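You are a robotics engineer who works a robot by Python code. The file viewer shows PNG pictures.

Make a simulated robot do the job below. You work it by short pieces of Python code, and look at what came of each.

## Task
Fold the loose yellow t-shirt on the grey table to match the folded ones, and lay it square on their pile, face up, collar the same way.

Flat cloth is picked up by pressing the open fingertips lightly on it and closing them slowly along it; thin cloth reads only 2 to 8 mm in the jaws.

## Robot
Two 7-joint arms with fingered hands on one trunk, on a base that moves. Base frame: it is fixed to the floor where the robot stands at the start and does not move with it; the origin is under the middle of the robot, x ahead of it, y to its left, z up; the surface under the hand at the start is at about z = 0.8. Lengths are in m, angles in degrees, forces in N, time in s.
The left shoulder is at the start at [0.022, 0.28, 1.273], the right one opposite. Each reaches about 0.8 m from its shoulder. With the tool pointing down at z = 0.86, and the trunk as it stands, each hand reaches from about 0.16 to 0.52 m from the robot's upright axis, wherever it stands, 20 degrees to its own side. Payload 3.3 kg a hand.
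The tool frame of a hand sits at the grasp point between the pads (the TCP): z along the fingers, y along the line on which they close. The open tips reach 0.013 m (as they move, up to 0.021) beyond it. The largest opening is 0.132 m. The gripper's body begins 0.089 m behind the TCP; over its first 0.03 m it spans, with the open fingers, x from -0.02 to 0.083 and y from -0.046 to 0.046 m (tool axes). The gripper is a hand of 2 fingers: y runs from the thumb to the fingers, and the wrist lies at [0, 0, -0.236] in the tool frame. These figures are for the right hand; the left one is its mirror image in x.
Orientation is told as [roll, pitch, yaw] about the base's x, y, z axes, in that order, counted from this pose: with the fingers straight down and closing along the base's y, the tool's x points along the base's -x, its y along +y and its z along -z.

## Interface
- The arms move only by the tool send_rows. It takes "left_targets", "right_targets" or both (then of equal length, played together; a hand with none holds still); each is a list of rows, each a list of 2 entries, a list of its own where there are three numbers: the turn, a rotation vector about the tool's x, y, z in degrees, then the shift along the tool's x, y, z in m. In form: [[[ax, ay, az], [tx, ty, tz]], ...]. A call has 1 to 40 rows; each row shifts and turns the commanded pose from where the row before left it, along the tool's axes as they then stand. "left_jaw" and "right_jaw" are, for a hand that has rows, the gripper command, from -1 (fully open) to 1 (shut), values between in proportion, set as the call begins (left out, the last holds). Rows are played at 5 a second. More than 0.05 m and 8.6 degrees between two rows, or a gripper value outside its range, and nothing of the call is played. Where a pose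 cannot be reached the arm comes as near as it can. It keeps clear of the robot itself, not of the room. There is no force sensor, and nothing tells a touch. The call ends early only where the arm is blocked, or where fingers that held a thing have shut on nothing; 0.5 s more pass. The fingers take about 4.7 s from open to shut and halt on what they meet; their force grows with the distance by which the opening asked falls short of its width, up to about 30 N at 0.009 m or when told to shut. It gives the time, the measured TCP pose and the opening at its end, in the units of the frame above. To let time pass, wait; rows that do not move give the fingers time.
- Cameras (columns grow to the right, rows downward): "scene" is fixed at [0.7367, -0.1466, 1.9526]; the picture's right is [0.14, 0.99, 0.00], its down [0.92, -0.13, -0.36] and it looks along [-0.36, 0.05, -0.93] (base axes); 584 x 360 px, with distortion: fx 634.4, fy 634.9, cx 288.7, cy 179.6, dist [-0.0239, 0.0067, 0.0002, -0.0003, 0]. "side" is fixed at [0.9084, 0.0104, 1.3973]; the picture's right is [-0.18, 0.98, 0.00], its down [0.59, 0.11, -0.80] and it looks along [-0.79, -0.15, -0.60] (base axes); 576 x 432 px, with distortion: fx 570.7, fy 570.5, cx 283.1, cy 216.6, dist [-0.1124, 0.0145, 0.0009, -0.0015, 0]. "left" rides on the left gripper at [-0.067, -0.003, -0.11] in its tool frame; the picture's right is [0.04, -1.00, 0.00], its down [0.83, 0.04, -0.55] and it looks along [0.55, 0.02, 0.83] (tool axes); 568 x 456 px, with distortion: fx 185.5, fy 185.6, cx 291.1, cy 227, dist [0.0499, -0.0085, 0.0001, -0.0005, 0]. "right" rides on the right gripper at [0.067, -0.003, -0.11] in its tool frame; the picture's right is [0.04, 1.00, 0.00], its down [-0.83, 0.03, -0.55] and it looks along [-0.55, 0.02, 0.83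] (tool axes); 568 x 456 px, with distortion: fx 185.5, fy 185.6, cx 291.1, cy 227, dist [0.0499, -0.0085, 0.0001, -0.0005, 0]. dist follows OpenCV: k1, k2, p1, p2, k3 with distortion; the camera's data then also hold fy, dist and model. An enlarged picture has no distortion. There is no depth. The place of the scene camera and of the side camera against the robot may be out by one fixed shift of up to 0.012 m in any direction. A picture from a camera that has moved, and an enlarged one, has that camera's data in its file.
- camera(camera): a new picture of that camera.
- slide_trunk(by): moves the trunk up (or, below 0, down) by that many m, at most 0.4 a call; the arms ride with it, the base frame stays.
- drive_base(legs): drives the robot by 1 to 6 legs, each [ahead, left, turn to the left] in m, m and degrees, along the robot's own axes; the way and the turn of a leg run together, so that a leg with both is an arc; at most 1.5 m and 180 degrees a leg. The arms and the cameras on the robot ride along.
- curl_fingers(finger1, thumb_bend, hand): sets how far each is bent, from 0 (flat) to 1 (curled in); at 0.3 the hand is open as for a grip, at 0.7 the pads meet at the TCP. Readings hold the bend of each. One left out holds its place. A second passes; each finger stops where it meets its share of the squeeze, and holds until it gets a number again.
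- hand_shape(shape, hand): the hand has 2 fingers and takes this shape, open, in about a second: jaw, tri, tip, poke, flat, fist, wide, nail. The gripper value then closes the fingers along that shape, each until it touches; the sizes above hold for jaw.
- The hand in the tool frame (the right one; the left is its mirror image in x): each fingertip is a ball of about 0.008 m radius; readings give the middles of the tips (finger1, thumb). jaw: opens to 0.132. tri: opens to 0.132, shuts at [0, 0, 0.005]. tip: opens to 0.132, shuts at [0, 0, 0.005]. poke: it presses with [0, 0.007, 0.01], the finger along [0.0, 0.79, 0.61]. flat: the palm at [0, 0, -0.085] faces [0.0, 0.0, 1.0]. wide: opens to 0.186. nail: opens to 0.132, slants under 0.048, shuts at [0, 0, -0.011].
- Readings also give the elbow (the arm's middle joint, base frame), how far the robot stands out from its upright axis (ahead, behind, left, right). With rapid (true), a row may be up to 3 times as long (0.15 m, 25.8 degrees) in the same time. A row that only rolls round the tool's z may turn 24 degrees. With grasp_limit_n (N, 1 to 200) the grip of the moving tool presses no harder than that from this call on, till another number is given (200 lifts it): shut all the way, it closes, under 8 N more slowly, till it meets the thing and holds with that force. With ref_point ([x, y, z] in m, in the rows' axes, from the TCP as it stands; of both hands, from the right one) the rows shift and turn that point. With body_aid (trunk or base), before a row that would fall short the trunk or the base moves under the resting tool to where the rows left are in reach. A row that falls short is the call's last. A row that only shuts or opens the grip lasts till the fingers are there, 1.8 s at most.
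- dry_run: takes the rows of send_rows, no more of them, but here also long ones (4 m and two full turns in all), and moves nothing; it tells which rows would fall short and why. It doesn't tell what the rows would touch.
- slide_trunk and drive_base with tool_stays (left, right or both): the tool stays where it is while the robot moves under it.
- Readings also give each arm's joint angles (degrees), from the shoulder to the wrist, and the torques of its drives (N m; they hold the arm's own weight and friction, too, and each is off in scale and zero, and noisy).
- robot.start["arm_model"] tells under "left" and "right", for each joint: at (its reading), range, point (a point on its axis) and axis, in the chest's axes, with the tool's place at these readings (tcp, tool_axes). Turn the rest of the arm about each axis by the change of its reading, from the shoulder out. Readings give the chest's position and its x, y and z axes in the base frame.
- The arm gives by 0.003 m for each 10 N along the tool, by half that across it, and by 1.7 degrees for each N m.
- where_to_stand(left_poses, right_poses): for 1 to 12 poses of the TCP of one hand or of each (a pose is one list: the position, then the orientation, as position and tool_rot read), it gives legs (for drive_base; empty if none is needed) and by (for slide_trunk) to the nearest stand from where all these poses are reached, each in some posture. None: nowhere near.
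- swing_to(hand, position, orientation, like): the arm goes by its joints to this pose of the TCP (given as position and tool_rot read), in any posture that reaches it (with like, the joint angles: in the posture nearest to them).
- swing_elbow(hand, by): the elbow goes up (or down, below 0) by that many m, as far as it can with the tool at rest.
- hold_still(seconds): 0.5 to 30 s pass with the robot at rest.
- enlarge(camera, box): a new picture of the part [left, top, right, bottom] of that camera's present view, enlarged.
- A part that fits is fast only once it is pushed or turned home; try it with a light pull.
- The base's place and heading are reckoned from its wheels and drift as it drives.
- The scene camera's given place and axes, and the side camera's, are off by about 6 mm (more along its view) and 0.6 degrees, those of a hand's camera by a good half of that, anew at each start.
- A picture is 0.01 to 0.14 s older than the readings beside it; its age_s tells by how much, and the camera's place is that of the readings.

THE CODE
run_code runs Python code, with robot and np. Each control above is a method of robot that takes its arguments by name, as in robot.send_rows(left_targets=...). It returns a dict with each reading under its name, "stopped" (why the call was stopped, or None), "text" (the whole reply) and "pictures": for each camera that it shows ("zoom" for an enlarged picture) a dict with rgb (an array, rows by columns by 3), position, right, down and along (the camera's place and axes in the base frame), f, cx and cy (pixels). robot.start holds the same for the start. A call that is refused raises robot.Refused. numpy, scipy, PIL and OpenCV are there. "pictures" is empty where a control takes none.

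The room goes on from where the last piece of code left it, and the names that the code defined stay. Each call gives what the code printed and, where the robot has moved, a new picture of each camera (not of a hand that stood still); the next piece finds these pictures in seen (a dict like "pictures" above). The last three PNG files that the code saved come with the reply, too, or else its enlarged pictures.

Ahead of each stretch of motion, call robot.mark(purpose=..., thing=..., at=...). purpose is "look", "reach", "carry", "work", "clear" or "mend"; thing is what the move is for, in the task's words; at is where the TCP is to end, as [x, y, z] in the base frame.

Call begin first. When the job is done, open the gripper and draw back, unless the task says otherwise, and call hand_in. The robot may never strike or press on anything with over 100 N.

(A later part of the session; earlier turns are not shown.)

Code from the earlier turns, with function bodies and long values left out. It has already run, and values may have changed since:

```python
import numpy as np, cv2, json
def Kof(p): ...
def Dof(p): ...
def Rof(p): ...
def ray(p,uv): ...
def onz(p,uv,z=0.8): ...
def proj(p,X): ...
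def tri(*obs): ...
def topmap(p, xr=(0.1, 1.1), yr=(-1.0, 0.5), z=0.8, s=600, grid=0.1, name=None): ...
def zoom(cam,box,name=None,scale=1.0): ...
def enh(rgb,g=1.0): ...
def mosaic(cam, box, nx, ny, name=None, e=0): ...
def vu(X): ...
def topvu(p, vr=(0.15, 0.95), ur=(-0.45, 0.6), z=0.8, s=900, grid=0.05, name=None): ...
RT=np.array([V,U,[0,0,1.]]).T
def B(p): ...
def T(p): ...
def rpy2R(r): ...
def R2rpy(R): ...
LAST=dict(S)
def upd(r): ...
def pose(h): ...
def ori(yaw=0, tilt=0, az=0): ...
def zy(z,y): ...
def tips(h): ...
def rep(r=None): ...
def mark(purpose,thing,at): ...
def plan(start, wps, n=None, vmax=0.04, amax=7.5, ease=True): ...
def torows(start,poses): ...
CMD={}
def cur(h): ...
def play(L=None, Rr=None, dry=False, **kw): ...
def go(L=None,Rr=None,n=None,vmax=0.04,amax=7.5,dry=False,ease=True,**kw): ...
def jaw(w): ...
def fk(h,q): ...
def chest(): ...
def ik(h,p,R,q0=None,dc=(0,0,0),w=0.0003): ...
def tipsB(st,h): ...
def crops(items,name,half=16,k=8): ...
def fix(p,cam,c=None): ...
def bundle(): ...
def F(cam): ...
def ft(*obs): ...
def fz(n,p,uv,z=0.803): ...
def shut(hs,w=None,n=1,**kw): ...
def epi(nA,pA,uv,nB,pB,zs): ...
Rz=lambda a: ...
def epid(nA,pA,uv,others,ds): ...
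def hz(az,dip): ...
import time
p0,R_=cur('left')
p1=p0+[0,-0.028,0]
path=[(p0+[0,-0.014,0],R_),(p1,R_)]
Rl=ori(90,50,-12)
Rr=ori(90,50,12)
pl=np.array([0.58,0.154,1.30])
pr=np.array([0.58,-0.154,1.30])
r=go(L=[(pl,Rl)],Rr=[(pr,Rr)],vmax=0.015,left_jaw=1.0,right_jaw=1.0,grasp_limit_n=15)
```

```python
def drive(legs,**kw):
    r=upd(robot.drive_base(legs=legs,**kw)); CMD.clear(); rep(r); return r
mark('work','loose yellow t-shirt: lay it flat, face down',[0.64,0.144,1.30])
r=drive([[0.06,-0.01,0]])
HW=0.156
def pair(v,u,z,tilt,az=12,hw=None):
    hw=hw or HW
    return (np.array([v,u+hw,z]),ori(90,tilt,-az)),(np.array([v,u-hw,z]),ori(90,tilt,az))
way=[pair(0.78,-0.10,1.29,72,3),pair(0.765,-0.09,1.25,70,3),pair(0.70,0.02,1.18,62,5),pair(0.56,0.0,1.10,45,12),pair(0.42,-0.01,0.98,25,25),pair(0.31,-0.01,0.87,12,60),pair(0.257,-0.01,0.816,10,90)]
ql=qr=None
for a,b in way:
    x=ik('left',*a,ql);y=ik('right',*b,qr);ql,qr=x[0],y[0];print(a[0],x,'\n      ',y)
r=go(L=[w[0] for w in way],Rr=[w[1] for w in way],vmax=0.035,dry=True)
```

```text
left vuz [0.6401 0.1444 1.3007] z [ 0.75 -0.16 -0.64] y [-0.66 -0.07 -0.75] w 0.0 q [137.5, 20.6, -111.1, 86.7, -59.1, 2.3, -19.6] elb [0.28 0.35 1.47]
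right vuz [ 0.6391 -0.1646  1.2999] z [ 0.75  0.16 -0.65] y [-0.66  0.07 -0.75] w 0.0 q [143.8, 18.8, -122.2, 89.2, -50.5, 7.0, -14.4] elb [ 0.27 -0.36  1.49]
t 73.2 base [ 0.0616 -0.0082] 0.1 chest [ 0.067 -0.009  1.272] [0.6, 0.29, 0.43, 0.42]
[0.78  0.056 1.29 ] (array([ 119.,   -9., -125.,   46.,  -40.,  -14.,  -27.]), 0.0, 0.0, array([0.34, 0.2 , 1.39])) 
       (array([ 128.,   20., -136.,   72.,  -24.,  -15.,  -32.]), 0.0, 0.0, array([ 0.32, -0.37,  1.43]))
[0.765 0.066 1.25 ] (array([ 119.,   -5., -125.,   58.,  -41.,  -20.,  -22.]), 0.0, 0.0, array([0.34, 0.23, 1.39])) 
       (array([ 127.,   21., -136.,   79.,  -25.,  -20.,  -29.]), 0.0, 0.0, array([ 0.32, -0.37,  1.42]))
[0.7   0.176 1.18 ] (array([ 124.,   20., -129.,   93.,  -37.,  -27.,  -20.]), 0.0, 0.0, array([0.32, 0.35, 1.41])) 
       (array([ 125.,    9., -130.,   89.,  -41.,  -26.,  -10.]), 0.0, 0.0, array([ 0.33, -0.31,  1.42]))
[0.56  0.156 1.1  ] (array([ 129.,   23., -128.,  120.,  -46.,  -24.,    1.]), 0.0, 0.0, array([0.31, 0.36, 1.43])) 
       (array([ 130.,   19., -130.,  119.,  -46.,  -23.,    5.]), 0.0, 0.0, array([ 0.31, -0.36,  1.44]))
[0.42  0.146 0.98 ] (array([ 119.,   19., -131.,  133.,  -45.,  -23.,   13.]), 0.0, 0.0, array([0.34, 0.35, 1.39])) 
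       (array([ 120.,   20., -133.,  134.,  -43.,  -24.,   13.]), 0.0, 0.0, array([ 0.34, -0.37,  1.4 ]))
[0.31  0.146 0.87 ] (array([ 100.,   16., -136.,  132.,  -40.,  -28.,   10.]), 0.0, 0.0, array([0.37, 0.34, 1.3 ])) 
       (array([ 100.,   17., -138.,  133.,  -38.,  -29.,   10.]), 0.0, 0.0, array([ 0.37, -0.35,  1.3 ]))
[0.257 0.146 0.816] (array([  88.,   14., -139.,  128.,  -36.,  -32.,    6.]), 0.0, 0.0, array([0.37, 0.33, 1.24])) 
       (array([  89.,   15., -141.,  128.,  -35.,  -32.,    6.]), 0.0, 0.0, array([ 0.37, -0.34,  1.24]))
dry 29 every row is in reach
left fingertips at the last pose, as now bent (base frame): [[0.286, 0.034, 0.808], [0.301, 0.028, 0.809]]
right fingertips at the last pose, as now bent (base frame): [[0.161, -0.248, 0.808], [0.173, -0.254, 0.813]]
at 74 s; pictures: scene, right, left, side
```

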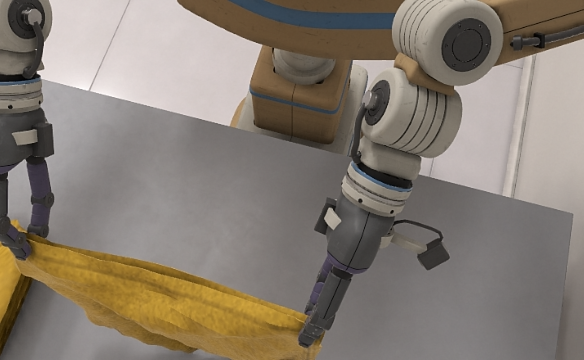

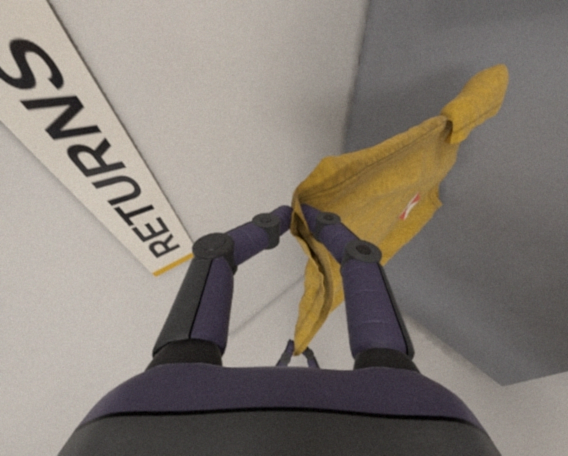

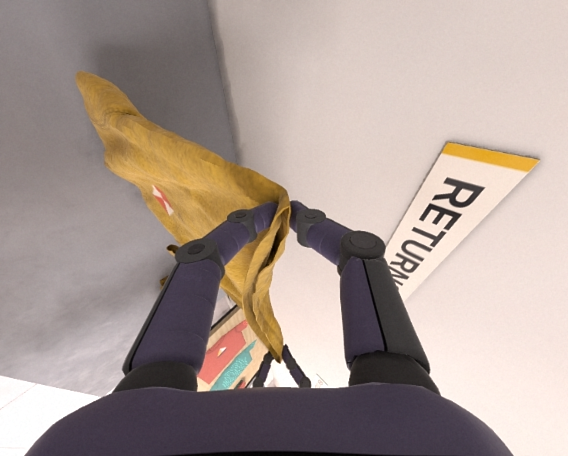

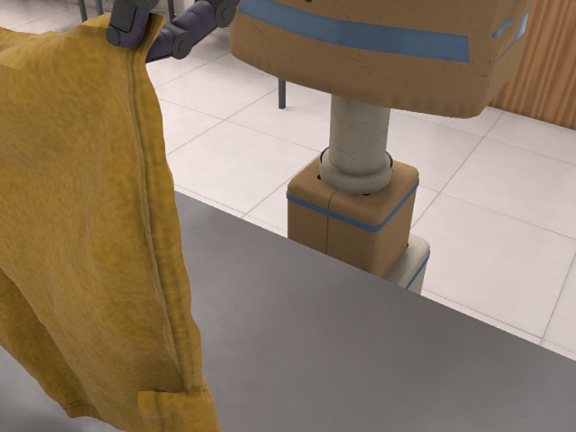

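```python
mark('work','loose yellow t-shirt: lay it flat, face down',[0.68,0.18,1.15])
w1=[pair(0.78,-0.10,1.29,72,3),pair(0.765,-0.095,1.24,70,3),pair(0.735,-0.06,1.195,66,4),pair(0.68,0.03,1.15,60,6)]
r=go(L=[w[0] for w in w1],Rr=[w[1] for w in w1],vmax=0.022); rep(r)
Zr_=mosaic('right',[350,20,566,280],1,2,'a.png',0.5)
Zl_=mosaic('left',[20,20,240,290],1,2,'b.png',0.5)
```

```text
left rows 21 err [ 0.0003  0.0011 -0.0003] 0.2 w 0.0
right rows 21 err [ 0.0004  0.0009 -0.0003] 0.2 w 0.0
left vuz [0.6803 0.1871 1.1497] z [ 0.86 -0.09 -0.5 ] y [-0.5  -0.06 -0.86] w 0.0 q [120.9, 25.9, -125.2, 100.5, -38.9, -32.2, -21.2] elb [0.32 0.38 1.4 ]
right vuz [ 0.6804 -0.1251  1.1497] z [ 0.86  0.09 -0.5 ] y [-0.5   0.06 -0.86] w 0.0 q [115.4, 14.1, -115.2, 93.1, -51.0, -34.5, -14.0] elb [ 0.35 -0.33  1.38]
t 78.5 base [ 0.0615 -0.0083] 0.1 chest [ 0.068 -0.009  1.272] [0.64, 0.29, 0.46, 0.39]
at 79 s; pictures: scene, right, left, side, a.png, b.png
```

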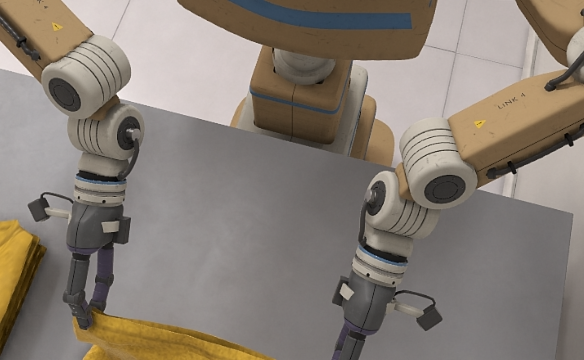

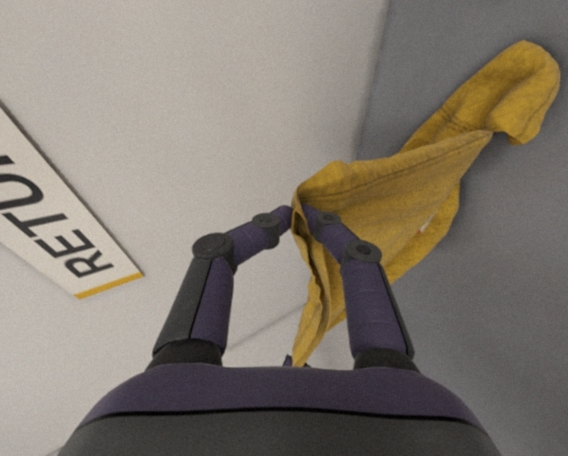

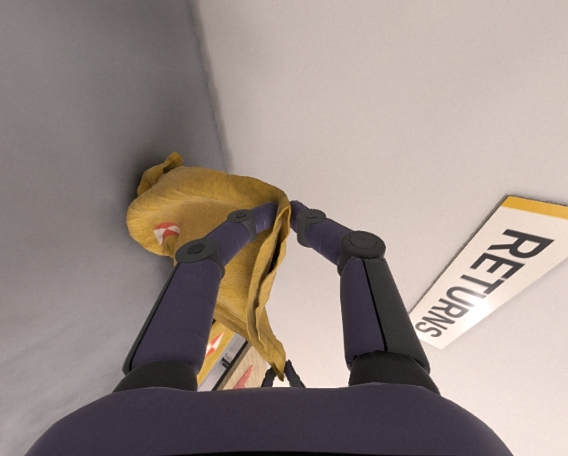

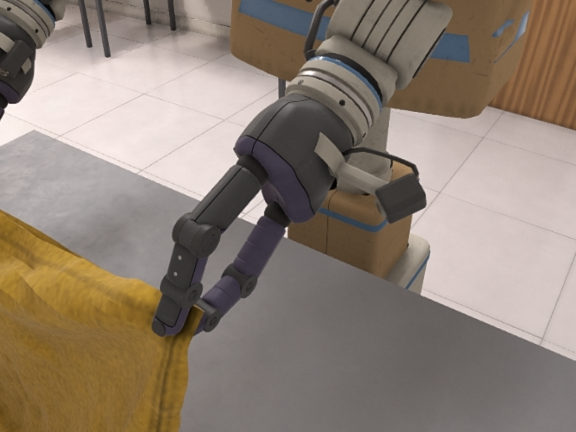

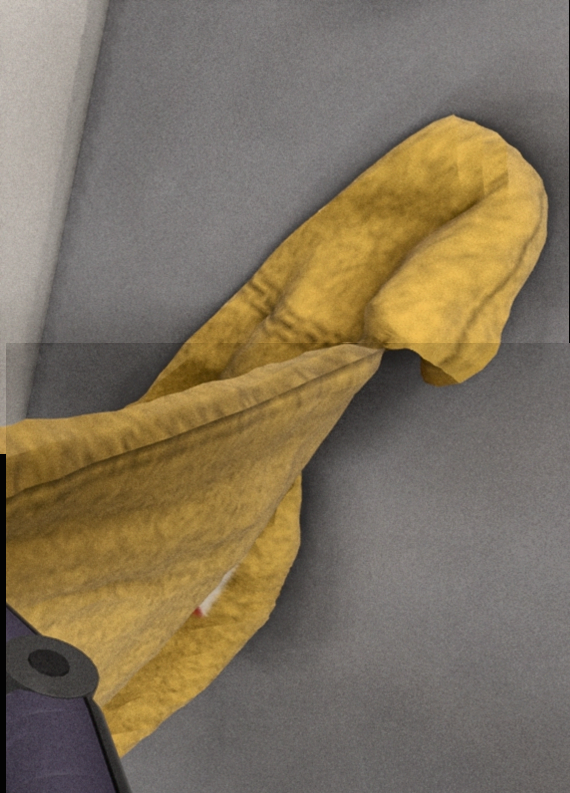

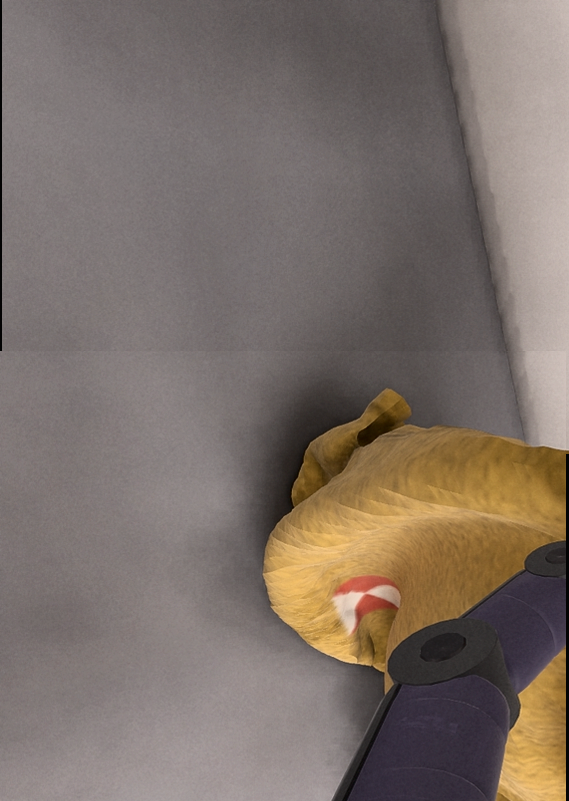

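```python
mark('work','loose yellow t-shirt: lay it flat, face down',[0.257,0.146,0.824])
w2=[pair(0.54,0.015,1.10,45,12),pair(0.41,0.0,0.99,27,25),pair(0.315,-0.01,0.875,15,50),pair(0.262,-0.01,0.826,12,70)]
r=go(L=[w[0] for w in w2],Rr=[w[1] for w in w2],vmax=0.03); rep(r)
def view(name='a.png',cams=('scene','side','right','left'),**kw):
    ps=[fix(robot.camera(camera=c)['pictures'][c],c) for c in cams]
    k=dict(vr=(0.18,0.80),ur=(-0.38,0.36),z=0.805,s=1300); k.update(kw)
    return topvu(ps,name=name,**k)
view('a.png',('scene',)); view('b.png',('right',)); view('c.png',('left',))
```

```text
left rows 21 err [ 0.0011  0.0007 -0.0004] 0.4 w 0.0
right rows 21 err [0.0002 0.0005 0.0003] 0.3 w 0.0
left vuz [0.2631 0.1467 0.8256] z [ 0.08 -0.2  -0.98] y [-1.   -0.01 -0.08] w 0.0 q [80.2, 23.2, -127.5, 131.7, -49.5, -40.3, 4.8] elb [0.35 0.37 1.21]
right vuz [ 0.2622 -0.1655  0.8263] z [ 0.07  0.2  -0.98] y [-1.    0.   -0.08] w 0.0 q [79.2, 24.1, -126.2, 132.3, -51.1, -40.9, 5.5] elb [ 0.35 -0.39  1.2 ]
t 83.6 base [ 0.0615 -0.0083] 0.1 chest [ 0.066 -0.009  1.272] [0.37, 0.29, 0.44, 0.45]
at 84 s; pictures: scene, right, left, side, a.png, b.png, c.png
```

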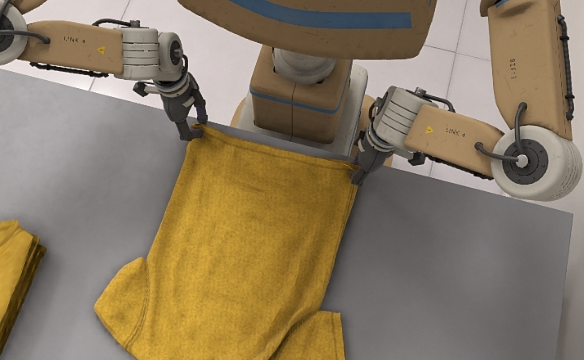

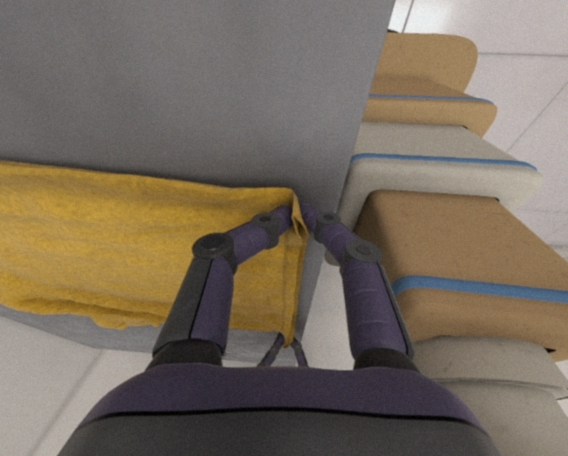

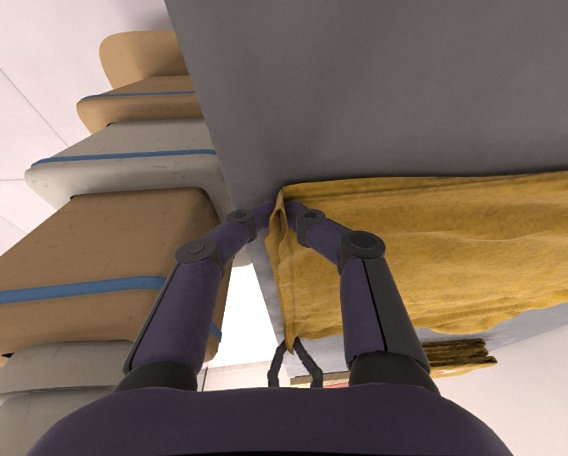

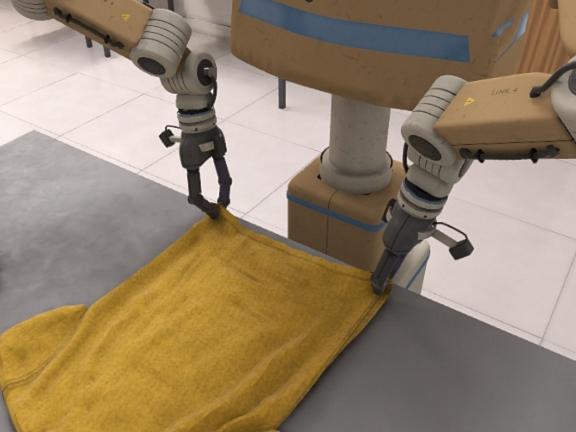

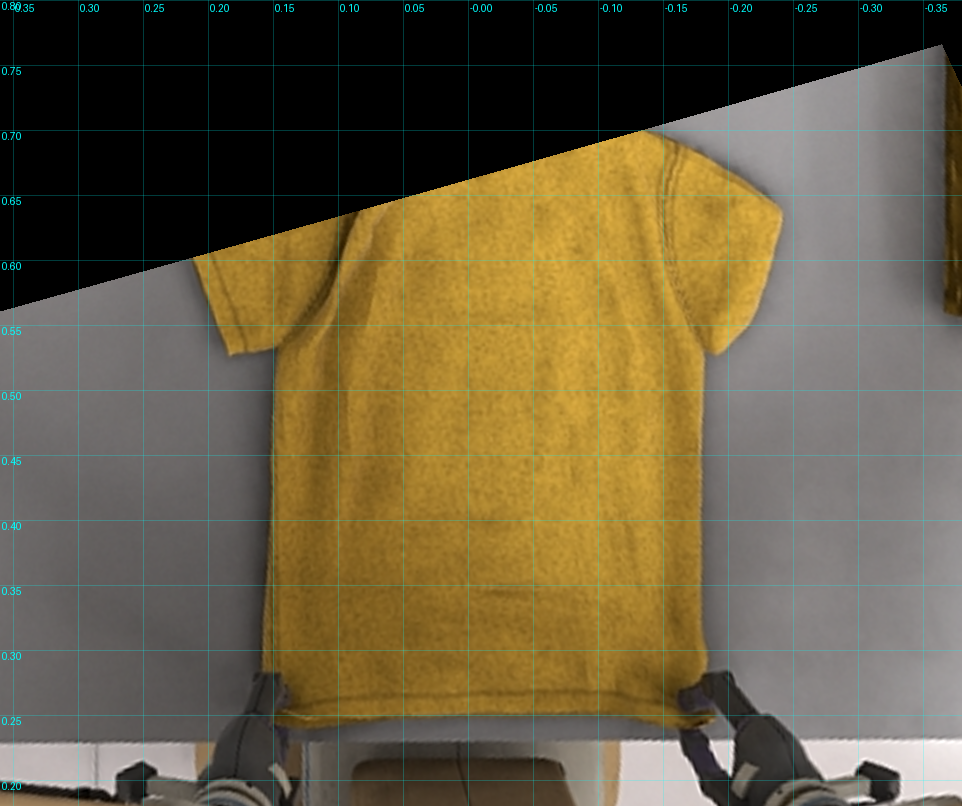

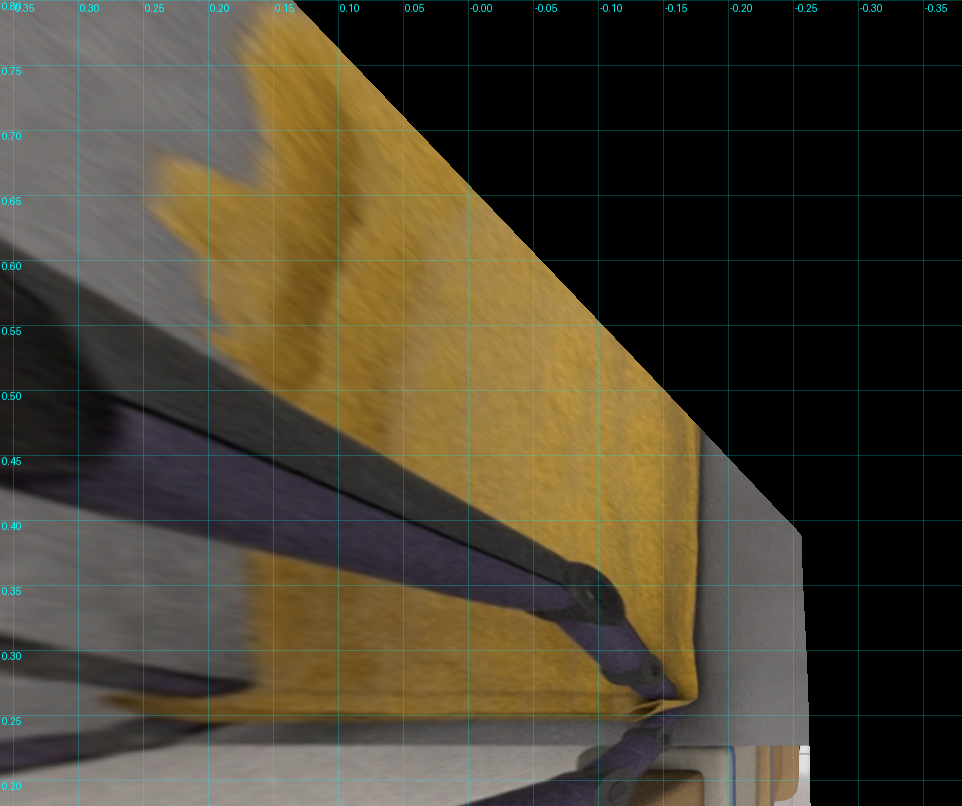

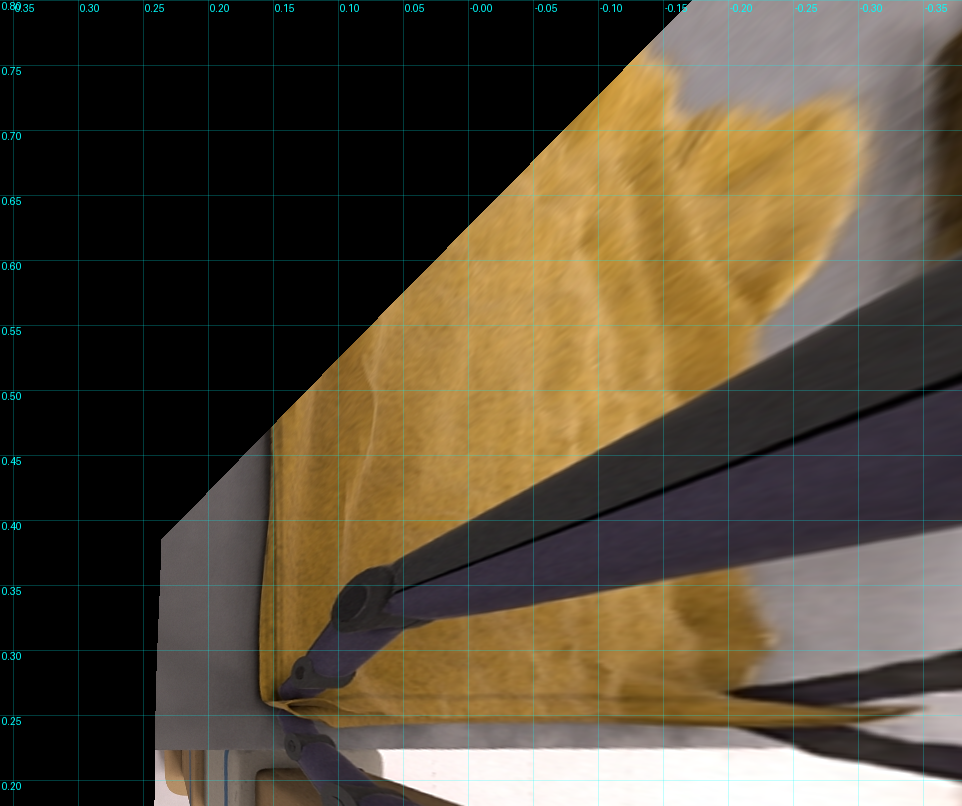

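```python
def P6(p,R): return [float(x) for x in list(B(p))+list(R2rpy(RT@R))]
def stand(L,Rr):
    r=robot.where_to_stand(left_poses=[P6(*a) for a in L],right_poses=[P6(*a) for a in Rr]); print(r['text'][:300].replace('\n',' | ')); return r
def lean(az,tilt,flip=False):
    # fingers lean toward az; closing line horizontal, across the lean
    return ori(az+(180 if flip else 0),tilt,az)
uc=-0.012
for nearaz,neartilt in [(180,10),(150,25),(135,30),(120,35)]:
    Lp=[([0.62,0.205,0.812],lean(0,45,True)),([0.62,0.085,0.91],lean(-10,45,True)),([0.62,-0.04,0.83],lean(-20,45,True))]
    Rp=[([0.275,0.145,0.812],lean(nearaz,neartilt,True)),([0.275,0.085,0.87],lean(nearaz,neartilt,True)),([0.275,0.02,0.83],lean(nearaz,neartilt,True))]
    print(nearaz,neartilt); stand(Lp,Rp)
    for dz in (-0.08,-0.15):
        print('  dz',dz,ik('right',*Rp[0],dc=(0,0,dz)),ik('left',*Lp[2],dc=(0,0,dz),q0=[90,10,-110,60,-50,-20,60]))
```

```text
180 10
legs: None | by: None
  dz -0.08 (array([ 72., -20., -91.,  75., -76.,  -9.,  93.]), 0.0328, 14.0, array([ 0.33, -0.16,  1.11])) (array([  84.,   -9., -119.,   62.,  -34.,  -29.,   49.]), 0.0, 0.0, array([0.36, 0.2 , 1.15]))
  dz -0.15 (array([ 90., -20., -93.,  83., -71.,   8., 106.]), 0.0327, 13.6, array([ 0.35, -0.16,  1.12])) (array([  93.,   -6., -112.,   70.,  -44.,  -28.,   53.]), 0.0, 0.0, array([0.37, 0.22, 1.12]))
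150 25
legs: [[0.0, 0.075, 0.0]] | by: -0.2
  dz -0.08 (array([ 74., -20., -96.,  67., -67.,   8., 117.]), 0.015, 6.1, array([ 0.33, -0.16,  1.12])) (array([  84.,   -9., -119.,   62.,  -34.,  -29.,   49.]), 0.0, 0.0, array([0.36, 0.2 , 1.15]))
  dz -0.15 (array([ 89., -20., -98.,  75., -62.,  20., 130.]), 0.0127, 5.2, array([ 0.35, -0.16,  1.11])) (array([  93.,   -6., -112.,   70.,  -44.,  -28.,   53.]), 0.0, 0.0, array([0.37, 0.22, 1.12]))
135 30
legs: [] | by: -0.4
  dz -0.08 (array([ 73., -20., -96.,  64., -64.,   8., 129.]), 0.0014, 0.6, array([ 0.33, -0.16,  1.11])) (array([  84.,   -9., -119.,   62.,  -34.,  -29.,   49.]), 0.0, 0.0, array([0.36, 0.2 , 1.15]))
  dz -0.15 (array([ 79., -20., -84.,  69., -74.,   8., 133.]), 0.0001, 0.0, array([ 0.34, -0.16,  1.07])) (array([  93.,   -6., -112.,   70.,  -44.,  -28.,   53.]), 0.0, 0.0, array([0.37, 0.22, 1.12]))
120 35
legs: [] | by: -0.2
  dz -0.08 (array([ 58., -12., -78.,  74., -70., -13., 133.]), 0.0, 0.0, array([ 0.32, -0.2 ,  1.05])) (array([  84.,   -9., -119.,   62.,  -34.,  -29.,   49.]), 0.0, 0.0, array([0.36, 0.2 , 1.15]))
  dz -0.15 (array([ 69., -11., -77.,  84., -73.,  -6., 148.]), 0.0, 0.0, array([ 0.34, -0.2 ,  1.02])) (array([  93.,   -6., -112.,   70.,  -44.,  -28.,   53.]), 0.0, 0.0, array([0.37, 0.22, 1.12]))
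at 84 s; pictures: scene, side
```

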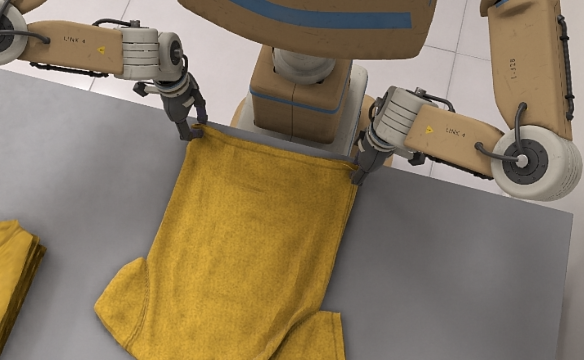

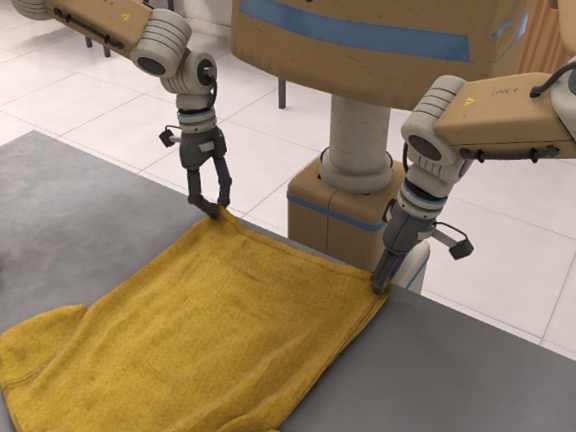

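```python
print([t.round(4) for h in ('left','right') for t in tips(h)],LAST['left_joint torques'],LAST['right_joint torques'])
a,b=pair(0.263,-0.01,0.8125,12,70)
mark('work','loose yellow t-shirt: set its hem down',a[0])
r=go(L=[a],Rr=[b],n=3); rep(r)
print([t.round(4) for h in ('left','right') for t in tips(h)],LAST['left_fingertips'],LAST['right_fingertips'],LAST['left_joint torques'],LAST['right_joint torques'])
Zl_=mosaic('left',[230,160,350,260],1,1,'a.png',0.3)
```

```text
[array([0.2537, 0.1453, 0.8176]), array([0.2699, 0.1451, 0.8201]), array([ 0.2525, -0.1635,  0.8183]), array([ 0.2673, -0.1653,  0.8226])] [9.17, 0.35, 3.31, 2.9, 0.29, -0.08, -0.05] [10.33, -0.01, 2.72, 2.88, 0.32, -0.01, 0.07]
left rows 3 err [0.0006 0.     0.004 ] 0.5 w 0.0
right rows 3 err [-0.0008  0.      0.005 ] 0.4 w 0.0
left vuz [0.2636 0.146  0.8165] z [ 0.08 -0.2  -0.98] y [-1.   -0.   -0.08] w 0.0 q [77.5, 24.7, -126.2, 129.5, -48.9, -40.6, 0.9] elb [0.34 0.37 1.2 ]
right vuz [ 0.2622 -0.166   0.8175] z [ 0.07  0.2  -0.98] y [-1.    0.   -0.07] w 0.0 q [77.5, 25.2, -126.3, 130.2, -49.1, -40.8, 1.6] elb [ 0.35 -0.39  1.2 ]
t 84.8 base [ 0.0615 -0.0083] 0.1 chest [ 0.064 -0.009  1.272] [0.36, 0.29, 0.45, 0.45]
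[array([0.2542, 0.1446, 0.8085]), array([0.2701, 0.1443, 0.8123]), array([ 0.254 , -0.164 ,  0.8096]), array([ 0.2673, -0.1658,  0.8138])] [[-0.0001, 0.01, 0.0074], [0.0008, -0.0061, 0.0049]] [[-0.0005, 0.0088, 0.0075], [0.0006, -0.0048, 0.004]] [5.88, 0.85, 0.92, 0.54, -0.36, 0.25, -0.07] [8.11, 0.58, 0.63, -0.59, -0.27, -0.39, 0.03]
at 85 s; pictures: scene, right, left, side, a.png
```

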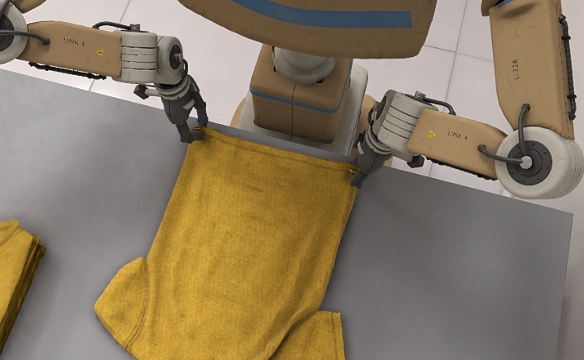

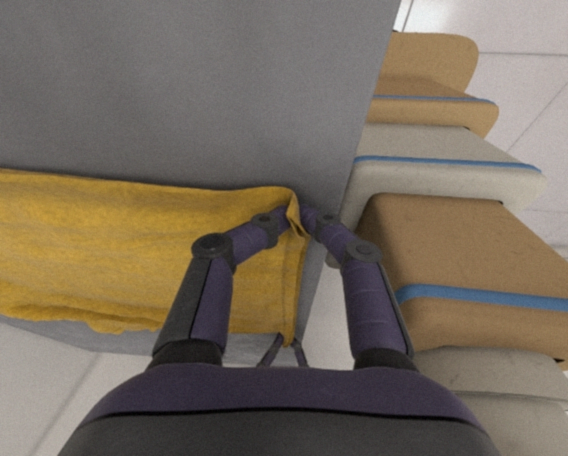

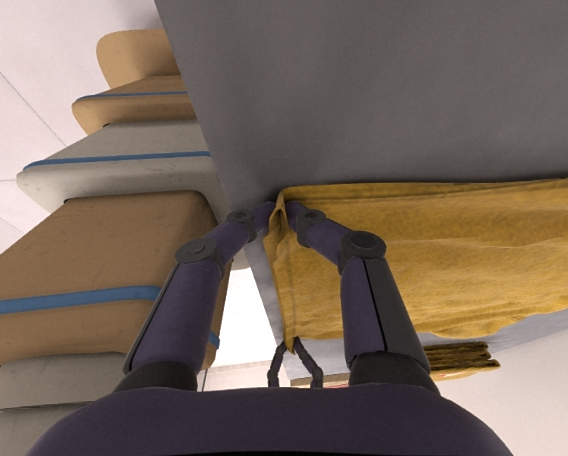

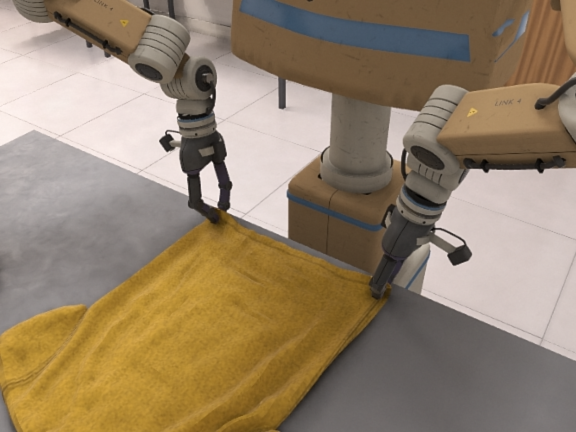

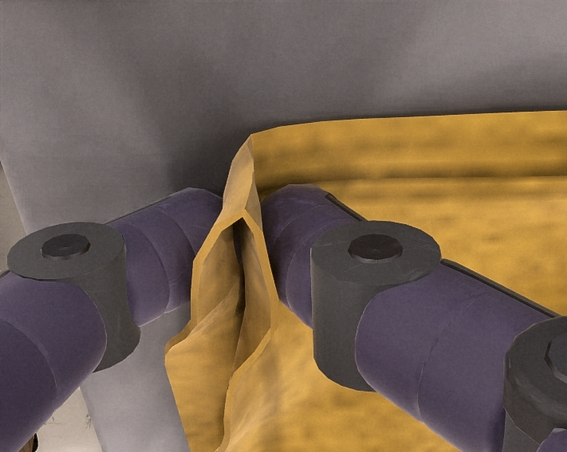

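```python
ZT=0.801
a,b=pair(0.263,-0.01,0.821,12,70); a2,b2=pair(0.251,-0.01,0.823,12,70); a3,b3=pair(0.256,-0.01,0.87,12,70)
mark('clear','loose yellow t-shirt: let go of the hem',a3[0])
Ls=[a]+plan(a,[a2],n=5); Rs=[b]+plan(b,[b2],n=5)
r=play(Ls,Rs,left_jaw=jaw(0.036),right_jaw=jaw(0.036))
Lw=[a3,([0.42,0.18,1.02],ori(45,25,0)),([0.62,0.17,1.12],lean(0,42))]
Rw=[b3,([0.33,-0.12,0.96],ori(110,15,100)),([0.36,-0.04,1.06],ori(125,22,115))]
print(ik('left',*Lw[-1]),ik('right',*Rw[-1]))
mark('reach','left sleeve and left hem corner of the t-shirt',[0.62,0.19,0.96])
r=go(L=Lw,Rr=Rw); rep(r)
def trunk(by,**kw):
    r=upd(robot.slide_trunk(by=by,**kw)); CMD.clear(); rep(r); print(LAST['chest axes']); return r
view('a.png',('scene',)); view('b.png',('left',))
```

```text
left rows 6 err [ 0.0012  0.0003 -0.0003] 0.2 w 0.0361
right rows 6 err [ 0.0003  0.0009 -0.0002] 0.3 w 0.0361
(array([ 129.,   13., -132.,   99.,  -48.,   -9.,  -96.]), 0.0, 0.0, array([0.32, 0.32, 1.44])) (array([ 111.,   17., -101.,  110.,  -56.,   24.,  -24.]), 0.0, 0.0, array([ 0.35, -0.34,  1.37]))
left rows 17 err [-0.3473 -0.0217 -0.217 ] 91.2 w 0.0361
right rows 17 err [-0.1    -0.1243 -0.1777] 34.4 w 0.0361
left vuz [0.2727 0.1483 0.903 ] z [ 0.12 -0.15 -0.98] y [-0.98  0.12 -0.14] w 0.0361 q [114.2, -3.3, -147.0, 144.3, -27.5, -34.2, 21.2] elb [0.36 0.24 1.37]
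right vuz [ 0.26   -0.1643  0.8823] z [ 0.06  0.2  -0.98] y [-1.   -0.04 -0.07] w 0.0361 q [90.6, 21.0, -123.7, 142.3, -57.2, -34.0, 18.6] elb [ 0.36 -0.37  1.26]
t 88.6 base [ 0.0615 -0.0082] 0.2 chest [ 0.066 -0.01   1.272] [0.38, 0.29, 0.34, 0.44]
at 89 s; pictures: scene, right, left, side, a.png, b.png
```

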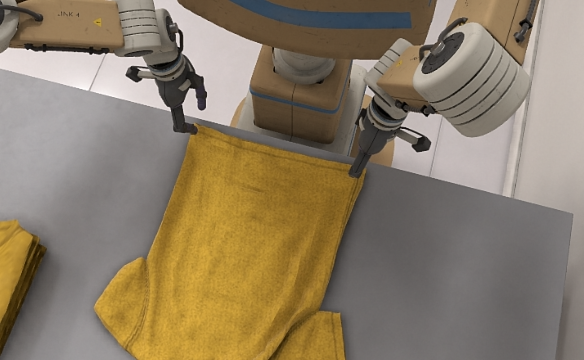

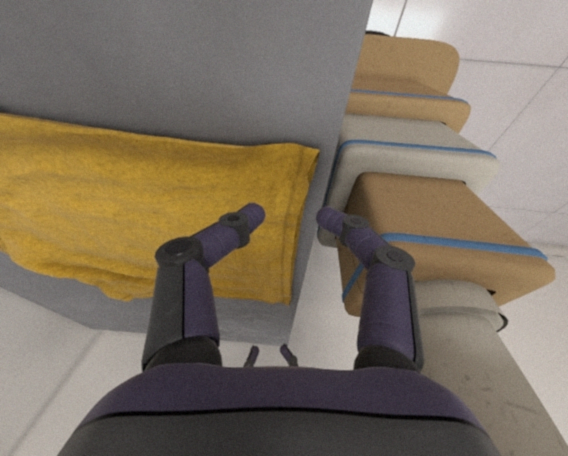

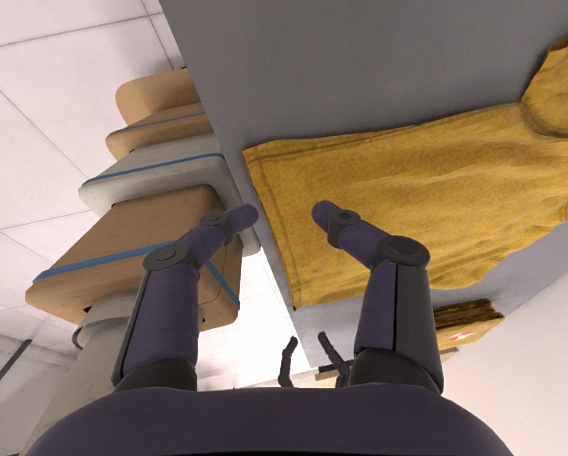

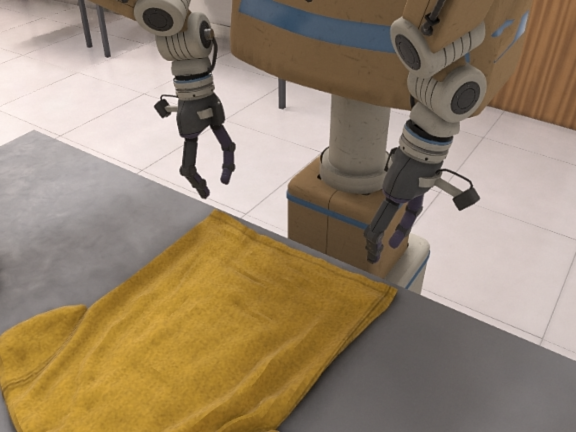

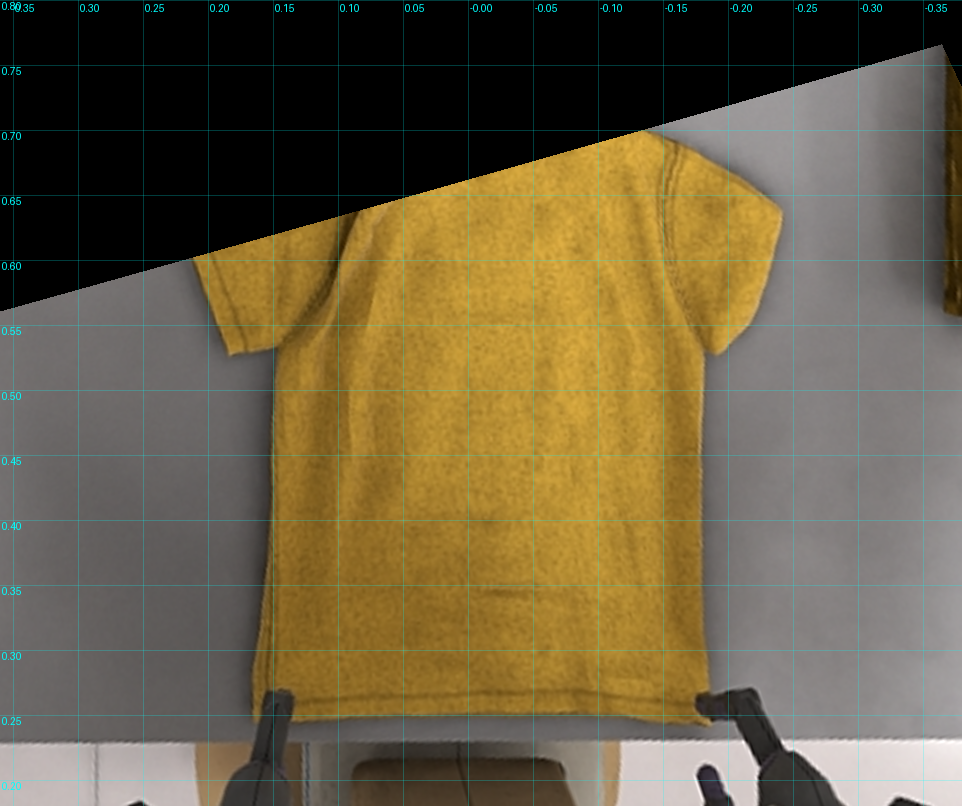

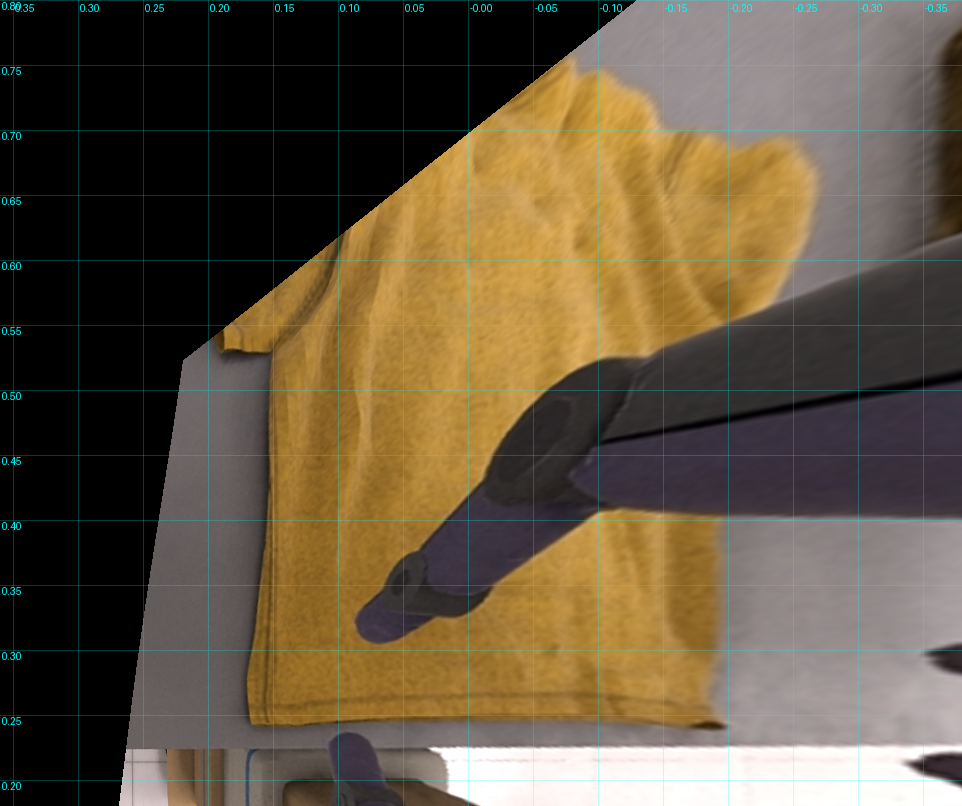

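```python
def sgo(L=None,Rr=None,**kw):
    k={a:b for a,b in kw.items() if a in('n','vmax','amax','ease')}
    r=go(L=L,Rr=Rr,dry=True,**k)
    if 'every row is in reach' not in r['text']: raise RuntimeError('not in reach')
    return go(L=L,Rr=Rr,**kw)
_play=play
def play(L=None,Rr=None,dry=False,**kw):
    if dry:
        ps={h:w for h,w in (('left',L),('right',Rr)) if w}; n=max(len(w) for w in ps.values())
        r=robot.dry_run(**{h+'_targets':torows(cur(h),w+[w[-1]]*(n-len(w)))[:40] for h,w in ps.items()})
        print('dry',n,r['text'].split('\nleft fingertips')[0].split('\nright fingertips')[0][:600]); return r
    return _play(L,Rr,**kw)
Lw=[([0.37,0.155,0.92],ori(65,18,-20)),([0.50,0.17,1.02],ori(30,30,-5)),([0.64,0.17,1.12],lean(0,40))]
Rw=[([0.33,-0.14,0.905],ori(100,14,85)),([0.39,-0.08,1.0],ori(115,20,100)),([0.39,-0.04,1.06],ori(125,24,115))]
r=sgo(L=Lw,Rr=Rw); rep(r)
view('b.png',('left',))
```

```text
dry 15 every row is in reach
left rows 15 err [ 0.0009 -0.0005 -0.0001] 0.4 w 0.0361
right rows 15 err [0.0005 0.     0.0008] 0.1 w 0.0361
left vuz [0.6409 0.1695 1.1199] z [ 0.64  0.   -0.77] y [0.   1.   0.01] w 0.0361 q [124.7, 14.4, -124.6, 91.3, -54.1, -6.6, -103.9] elb [0.33 0.32 1.42]
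right vuz [ 0.3905 -0.04    1.0608] z [-0.17  0.37 -0.91] y [-0.83 -0.56 -0.07] w 0.0361 q [111.6, 16.8, -103.0, 103.5, -54.8, 27.6, -29.1] elb [ 0.35 -0.35  1.37]
t 92.1 base [ 0.0615 -0.0083] 0.1 chest [ 0.067 -0.009  1.271] [0.6, 0.29, 0.4, 0.4]
at 92 s; pictures: scene, right, left, side, b.png
```

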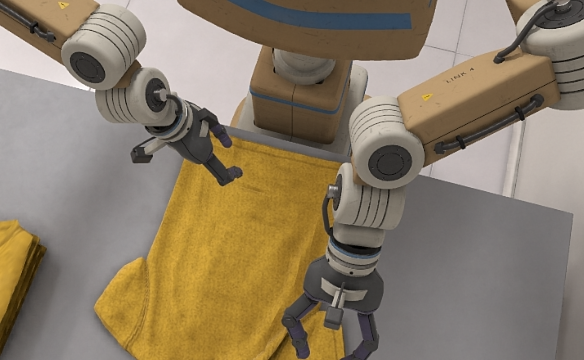

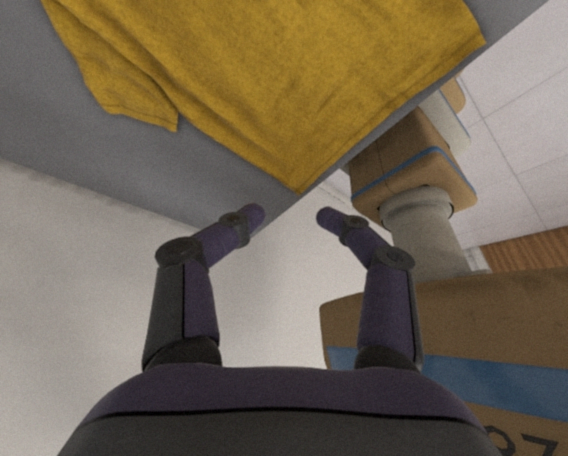

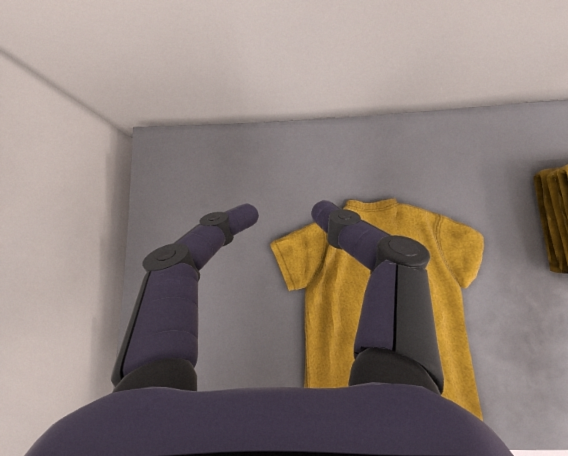

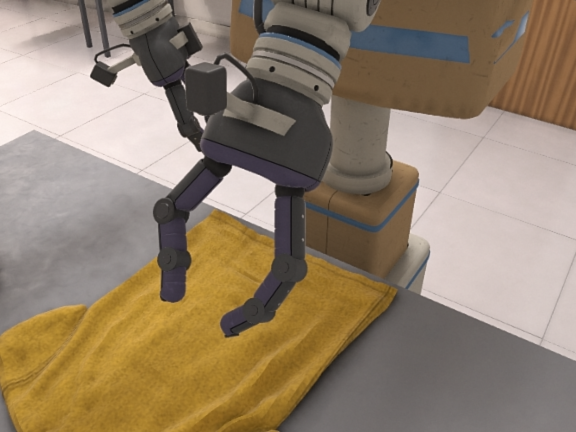

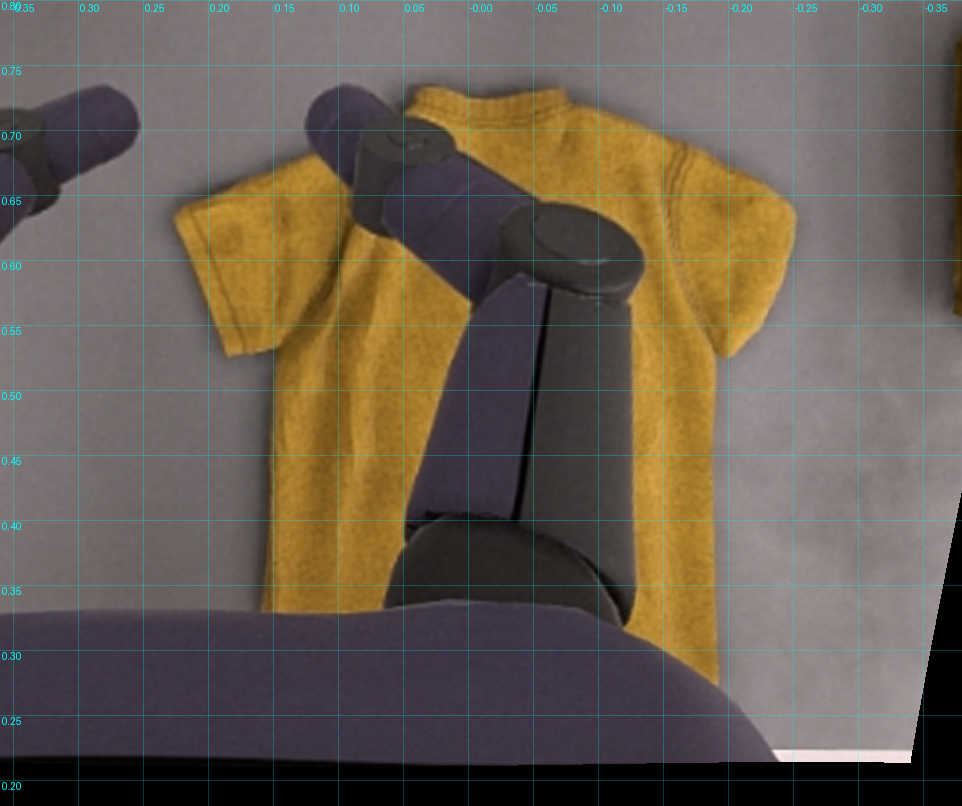

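```python
ZL0=mosaic('left',[255,185,495,330],2,1,'a.png',0.3)
r=trunk(-0.16)
ZL1=mosaic('left',[200,150,520,380],2,2,'b.png',0.3)
topvu([fix(ZL1,'left')],vr=(0.45,0.78),ur=(-0.3,0.3),z=0.806,s=1700,name='c.png')
```

```text
left vuz [0.6401 0.1688 0.9611] z [ 0.64  0.   -0.77] y [0.   1.   0.01] w 0.0361 q [117.6, 19.8, -105.8, 91.5, -69.1, -15.3, -109.5] elb [0.35 0.35 1.22]
right vuz [ 0.3899 -0.0401  0.902 ] z [-0.17  0.37 -0.91] y [-0.83 -0.56 -0.07] w 0.0361 q [102.4, 17.6, -84.8, 103.7, -73.1, 20.8, -32.5] elb [ 0.37 -0.35  1.16]
t 94.6 base [ 0.0615 -0.0083] 0.1 chest [ 0.076 -0.009  1.112] [0.6, 0.29, 0.42, 0.39]
[[0.9172, -0.3941, -0.0591], [0.3948, 0.9188, -0.0002], [0.0544, -0.0232, 0.9982]]
at 95 s; pictures: scene, right, left, side, a.png, b.png, c.png
```

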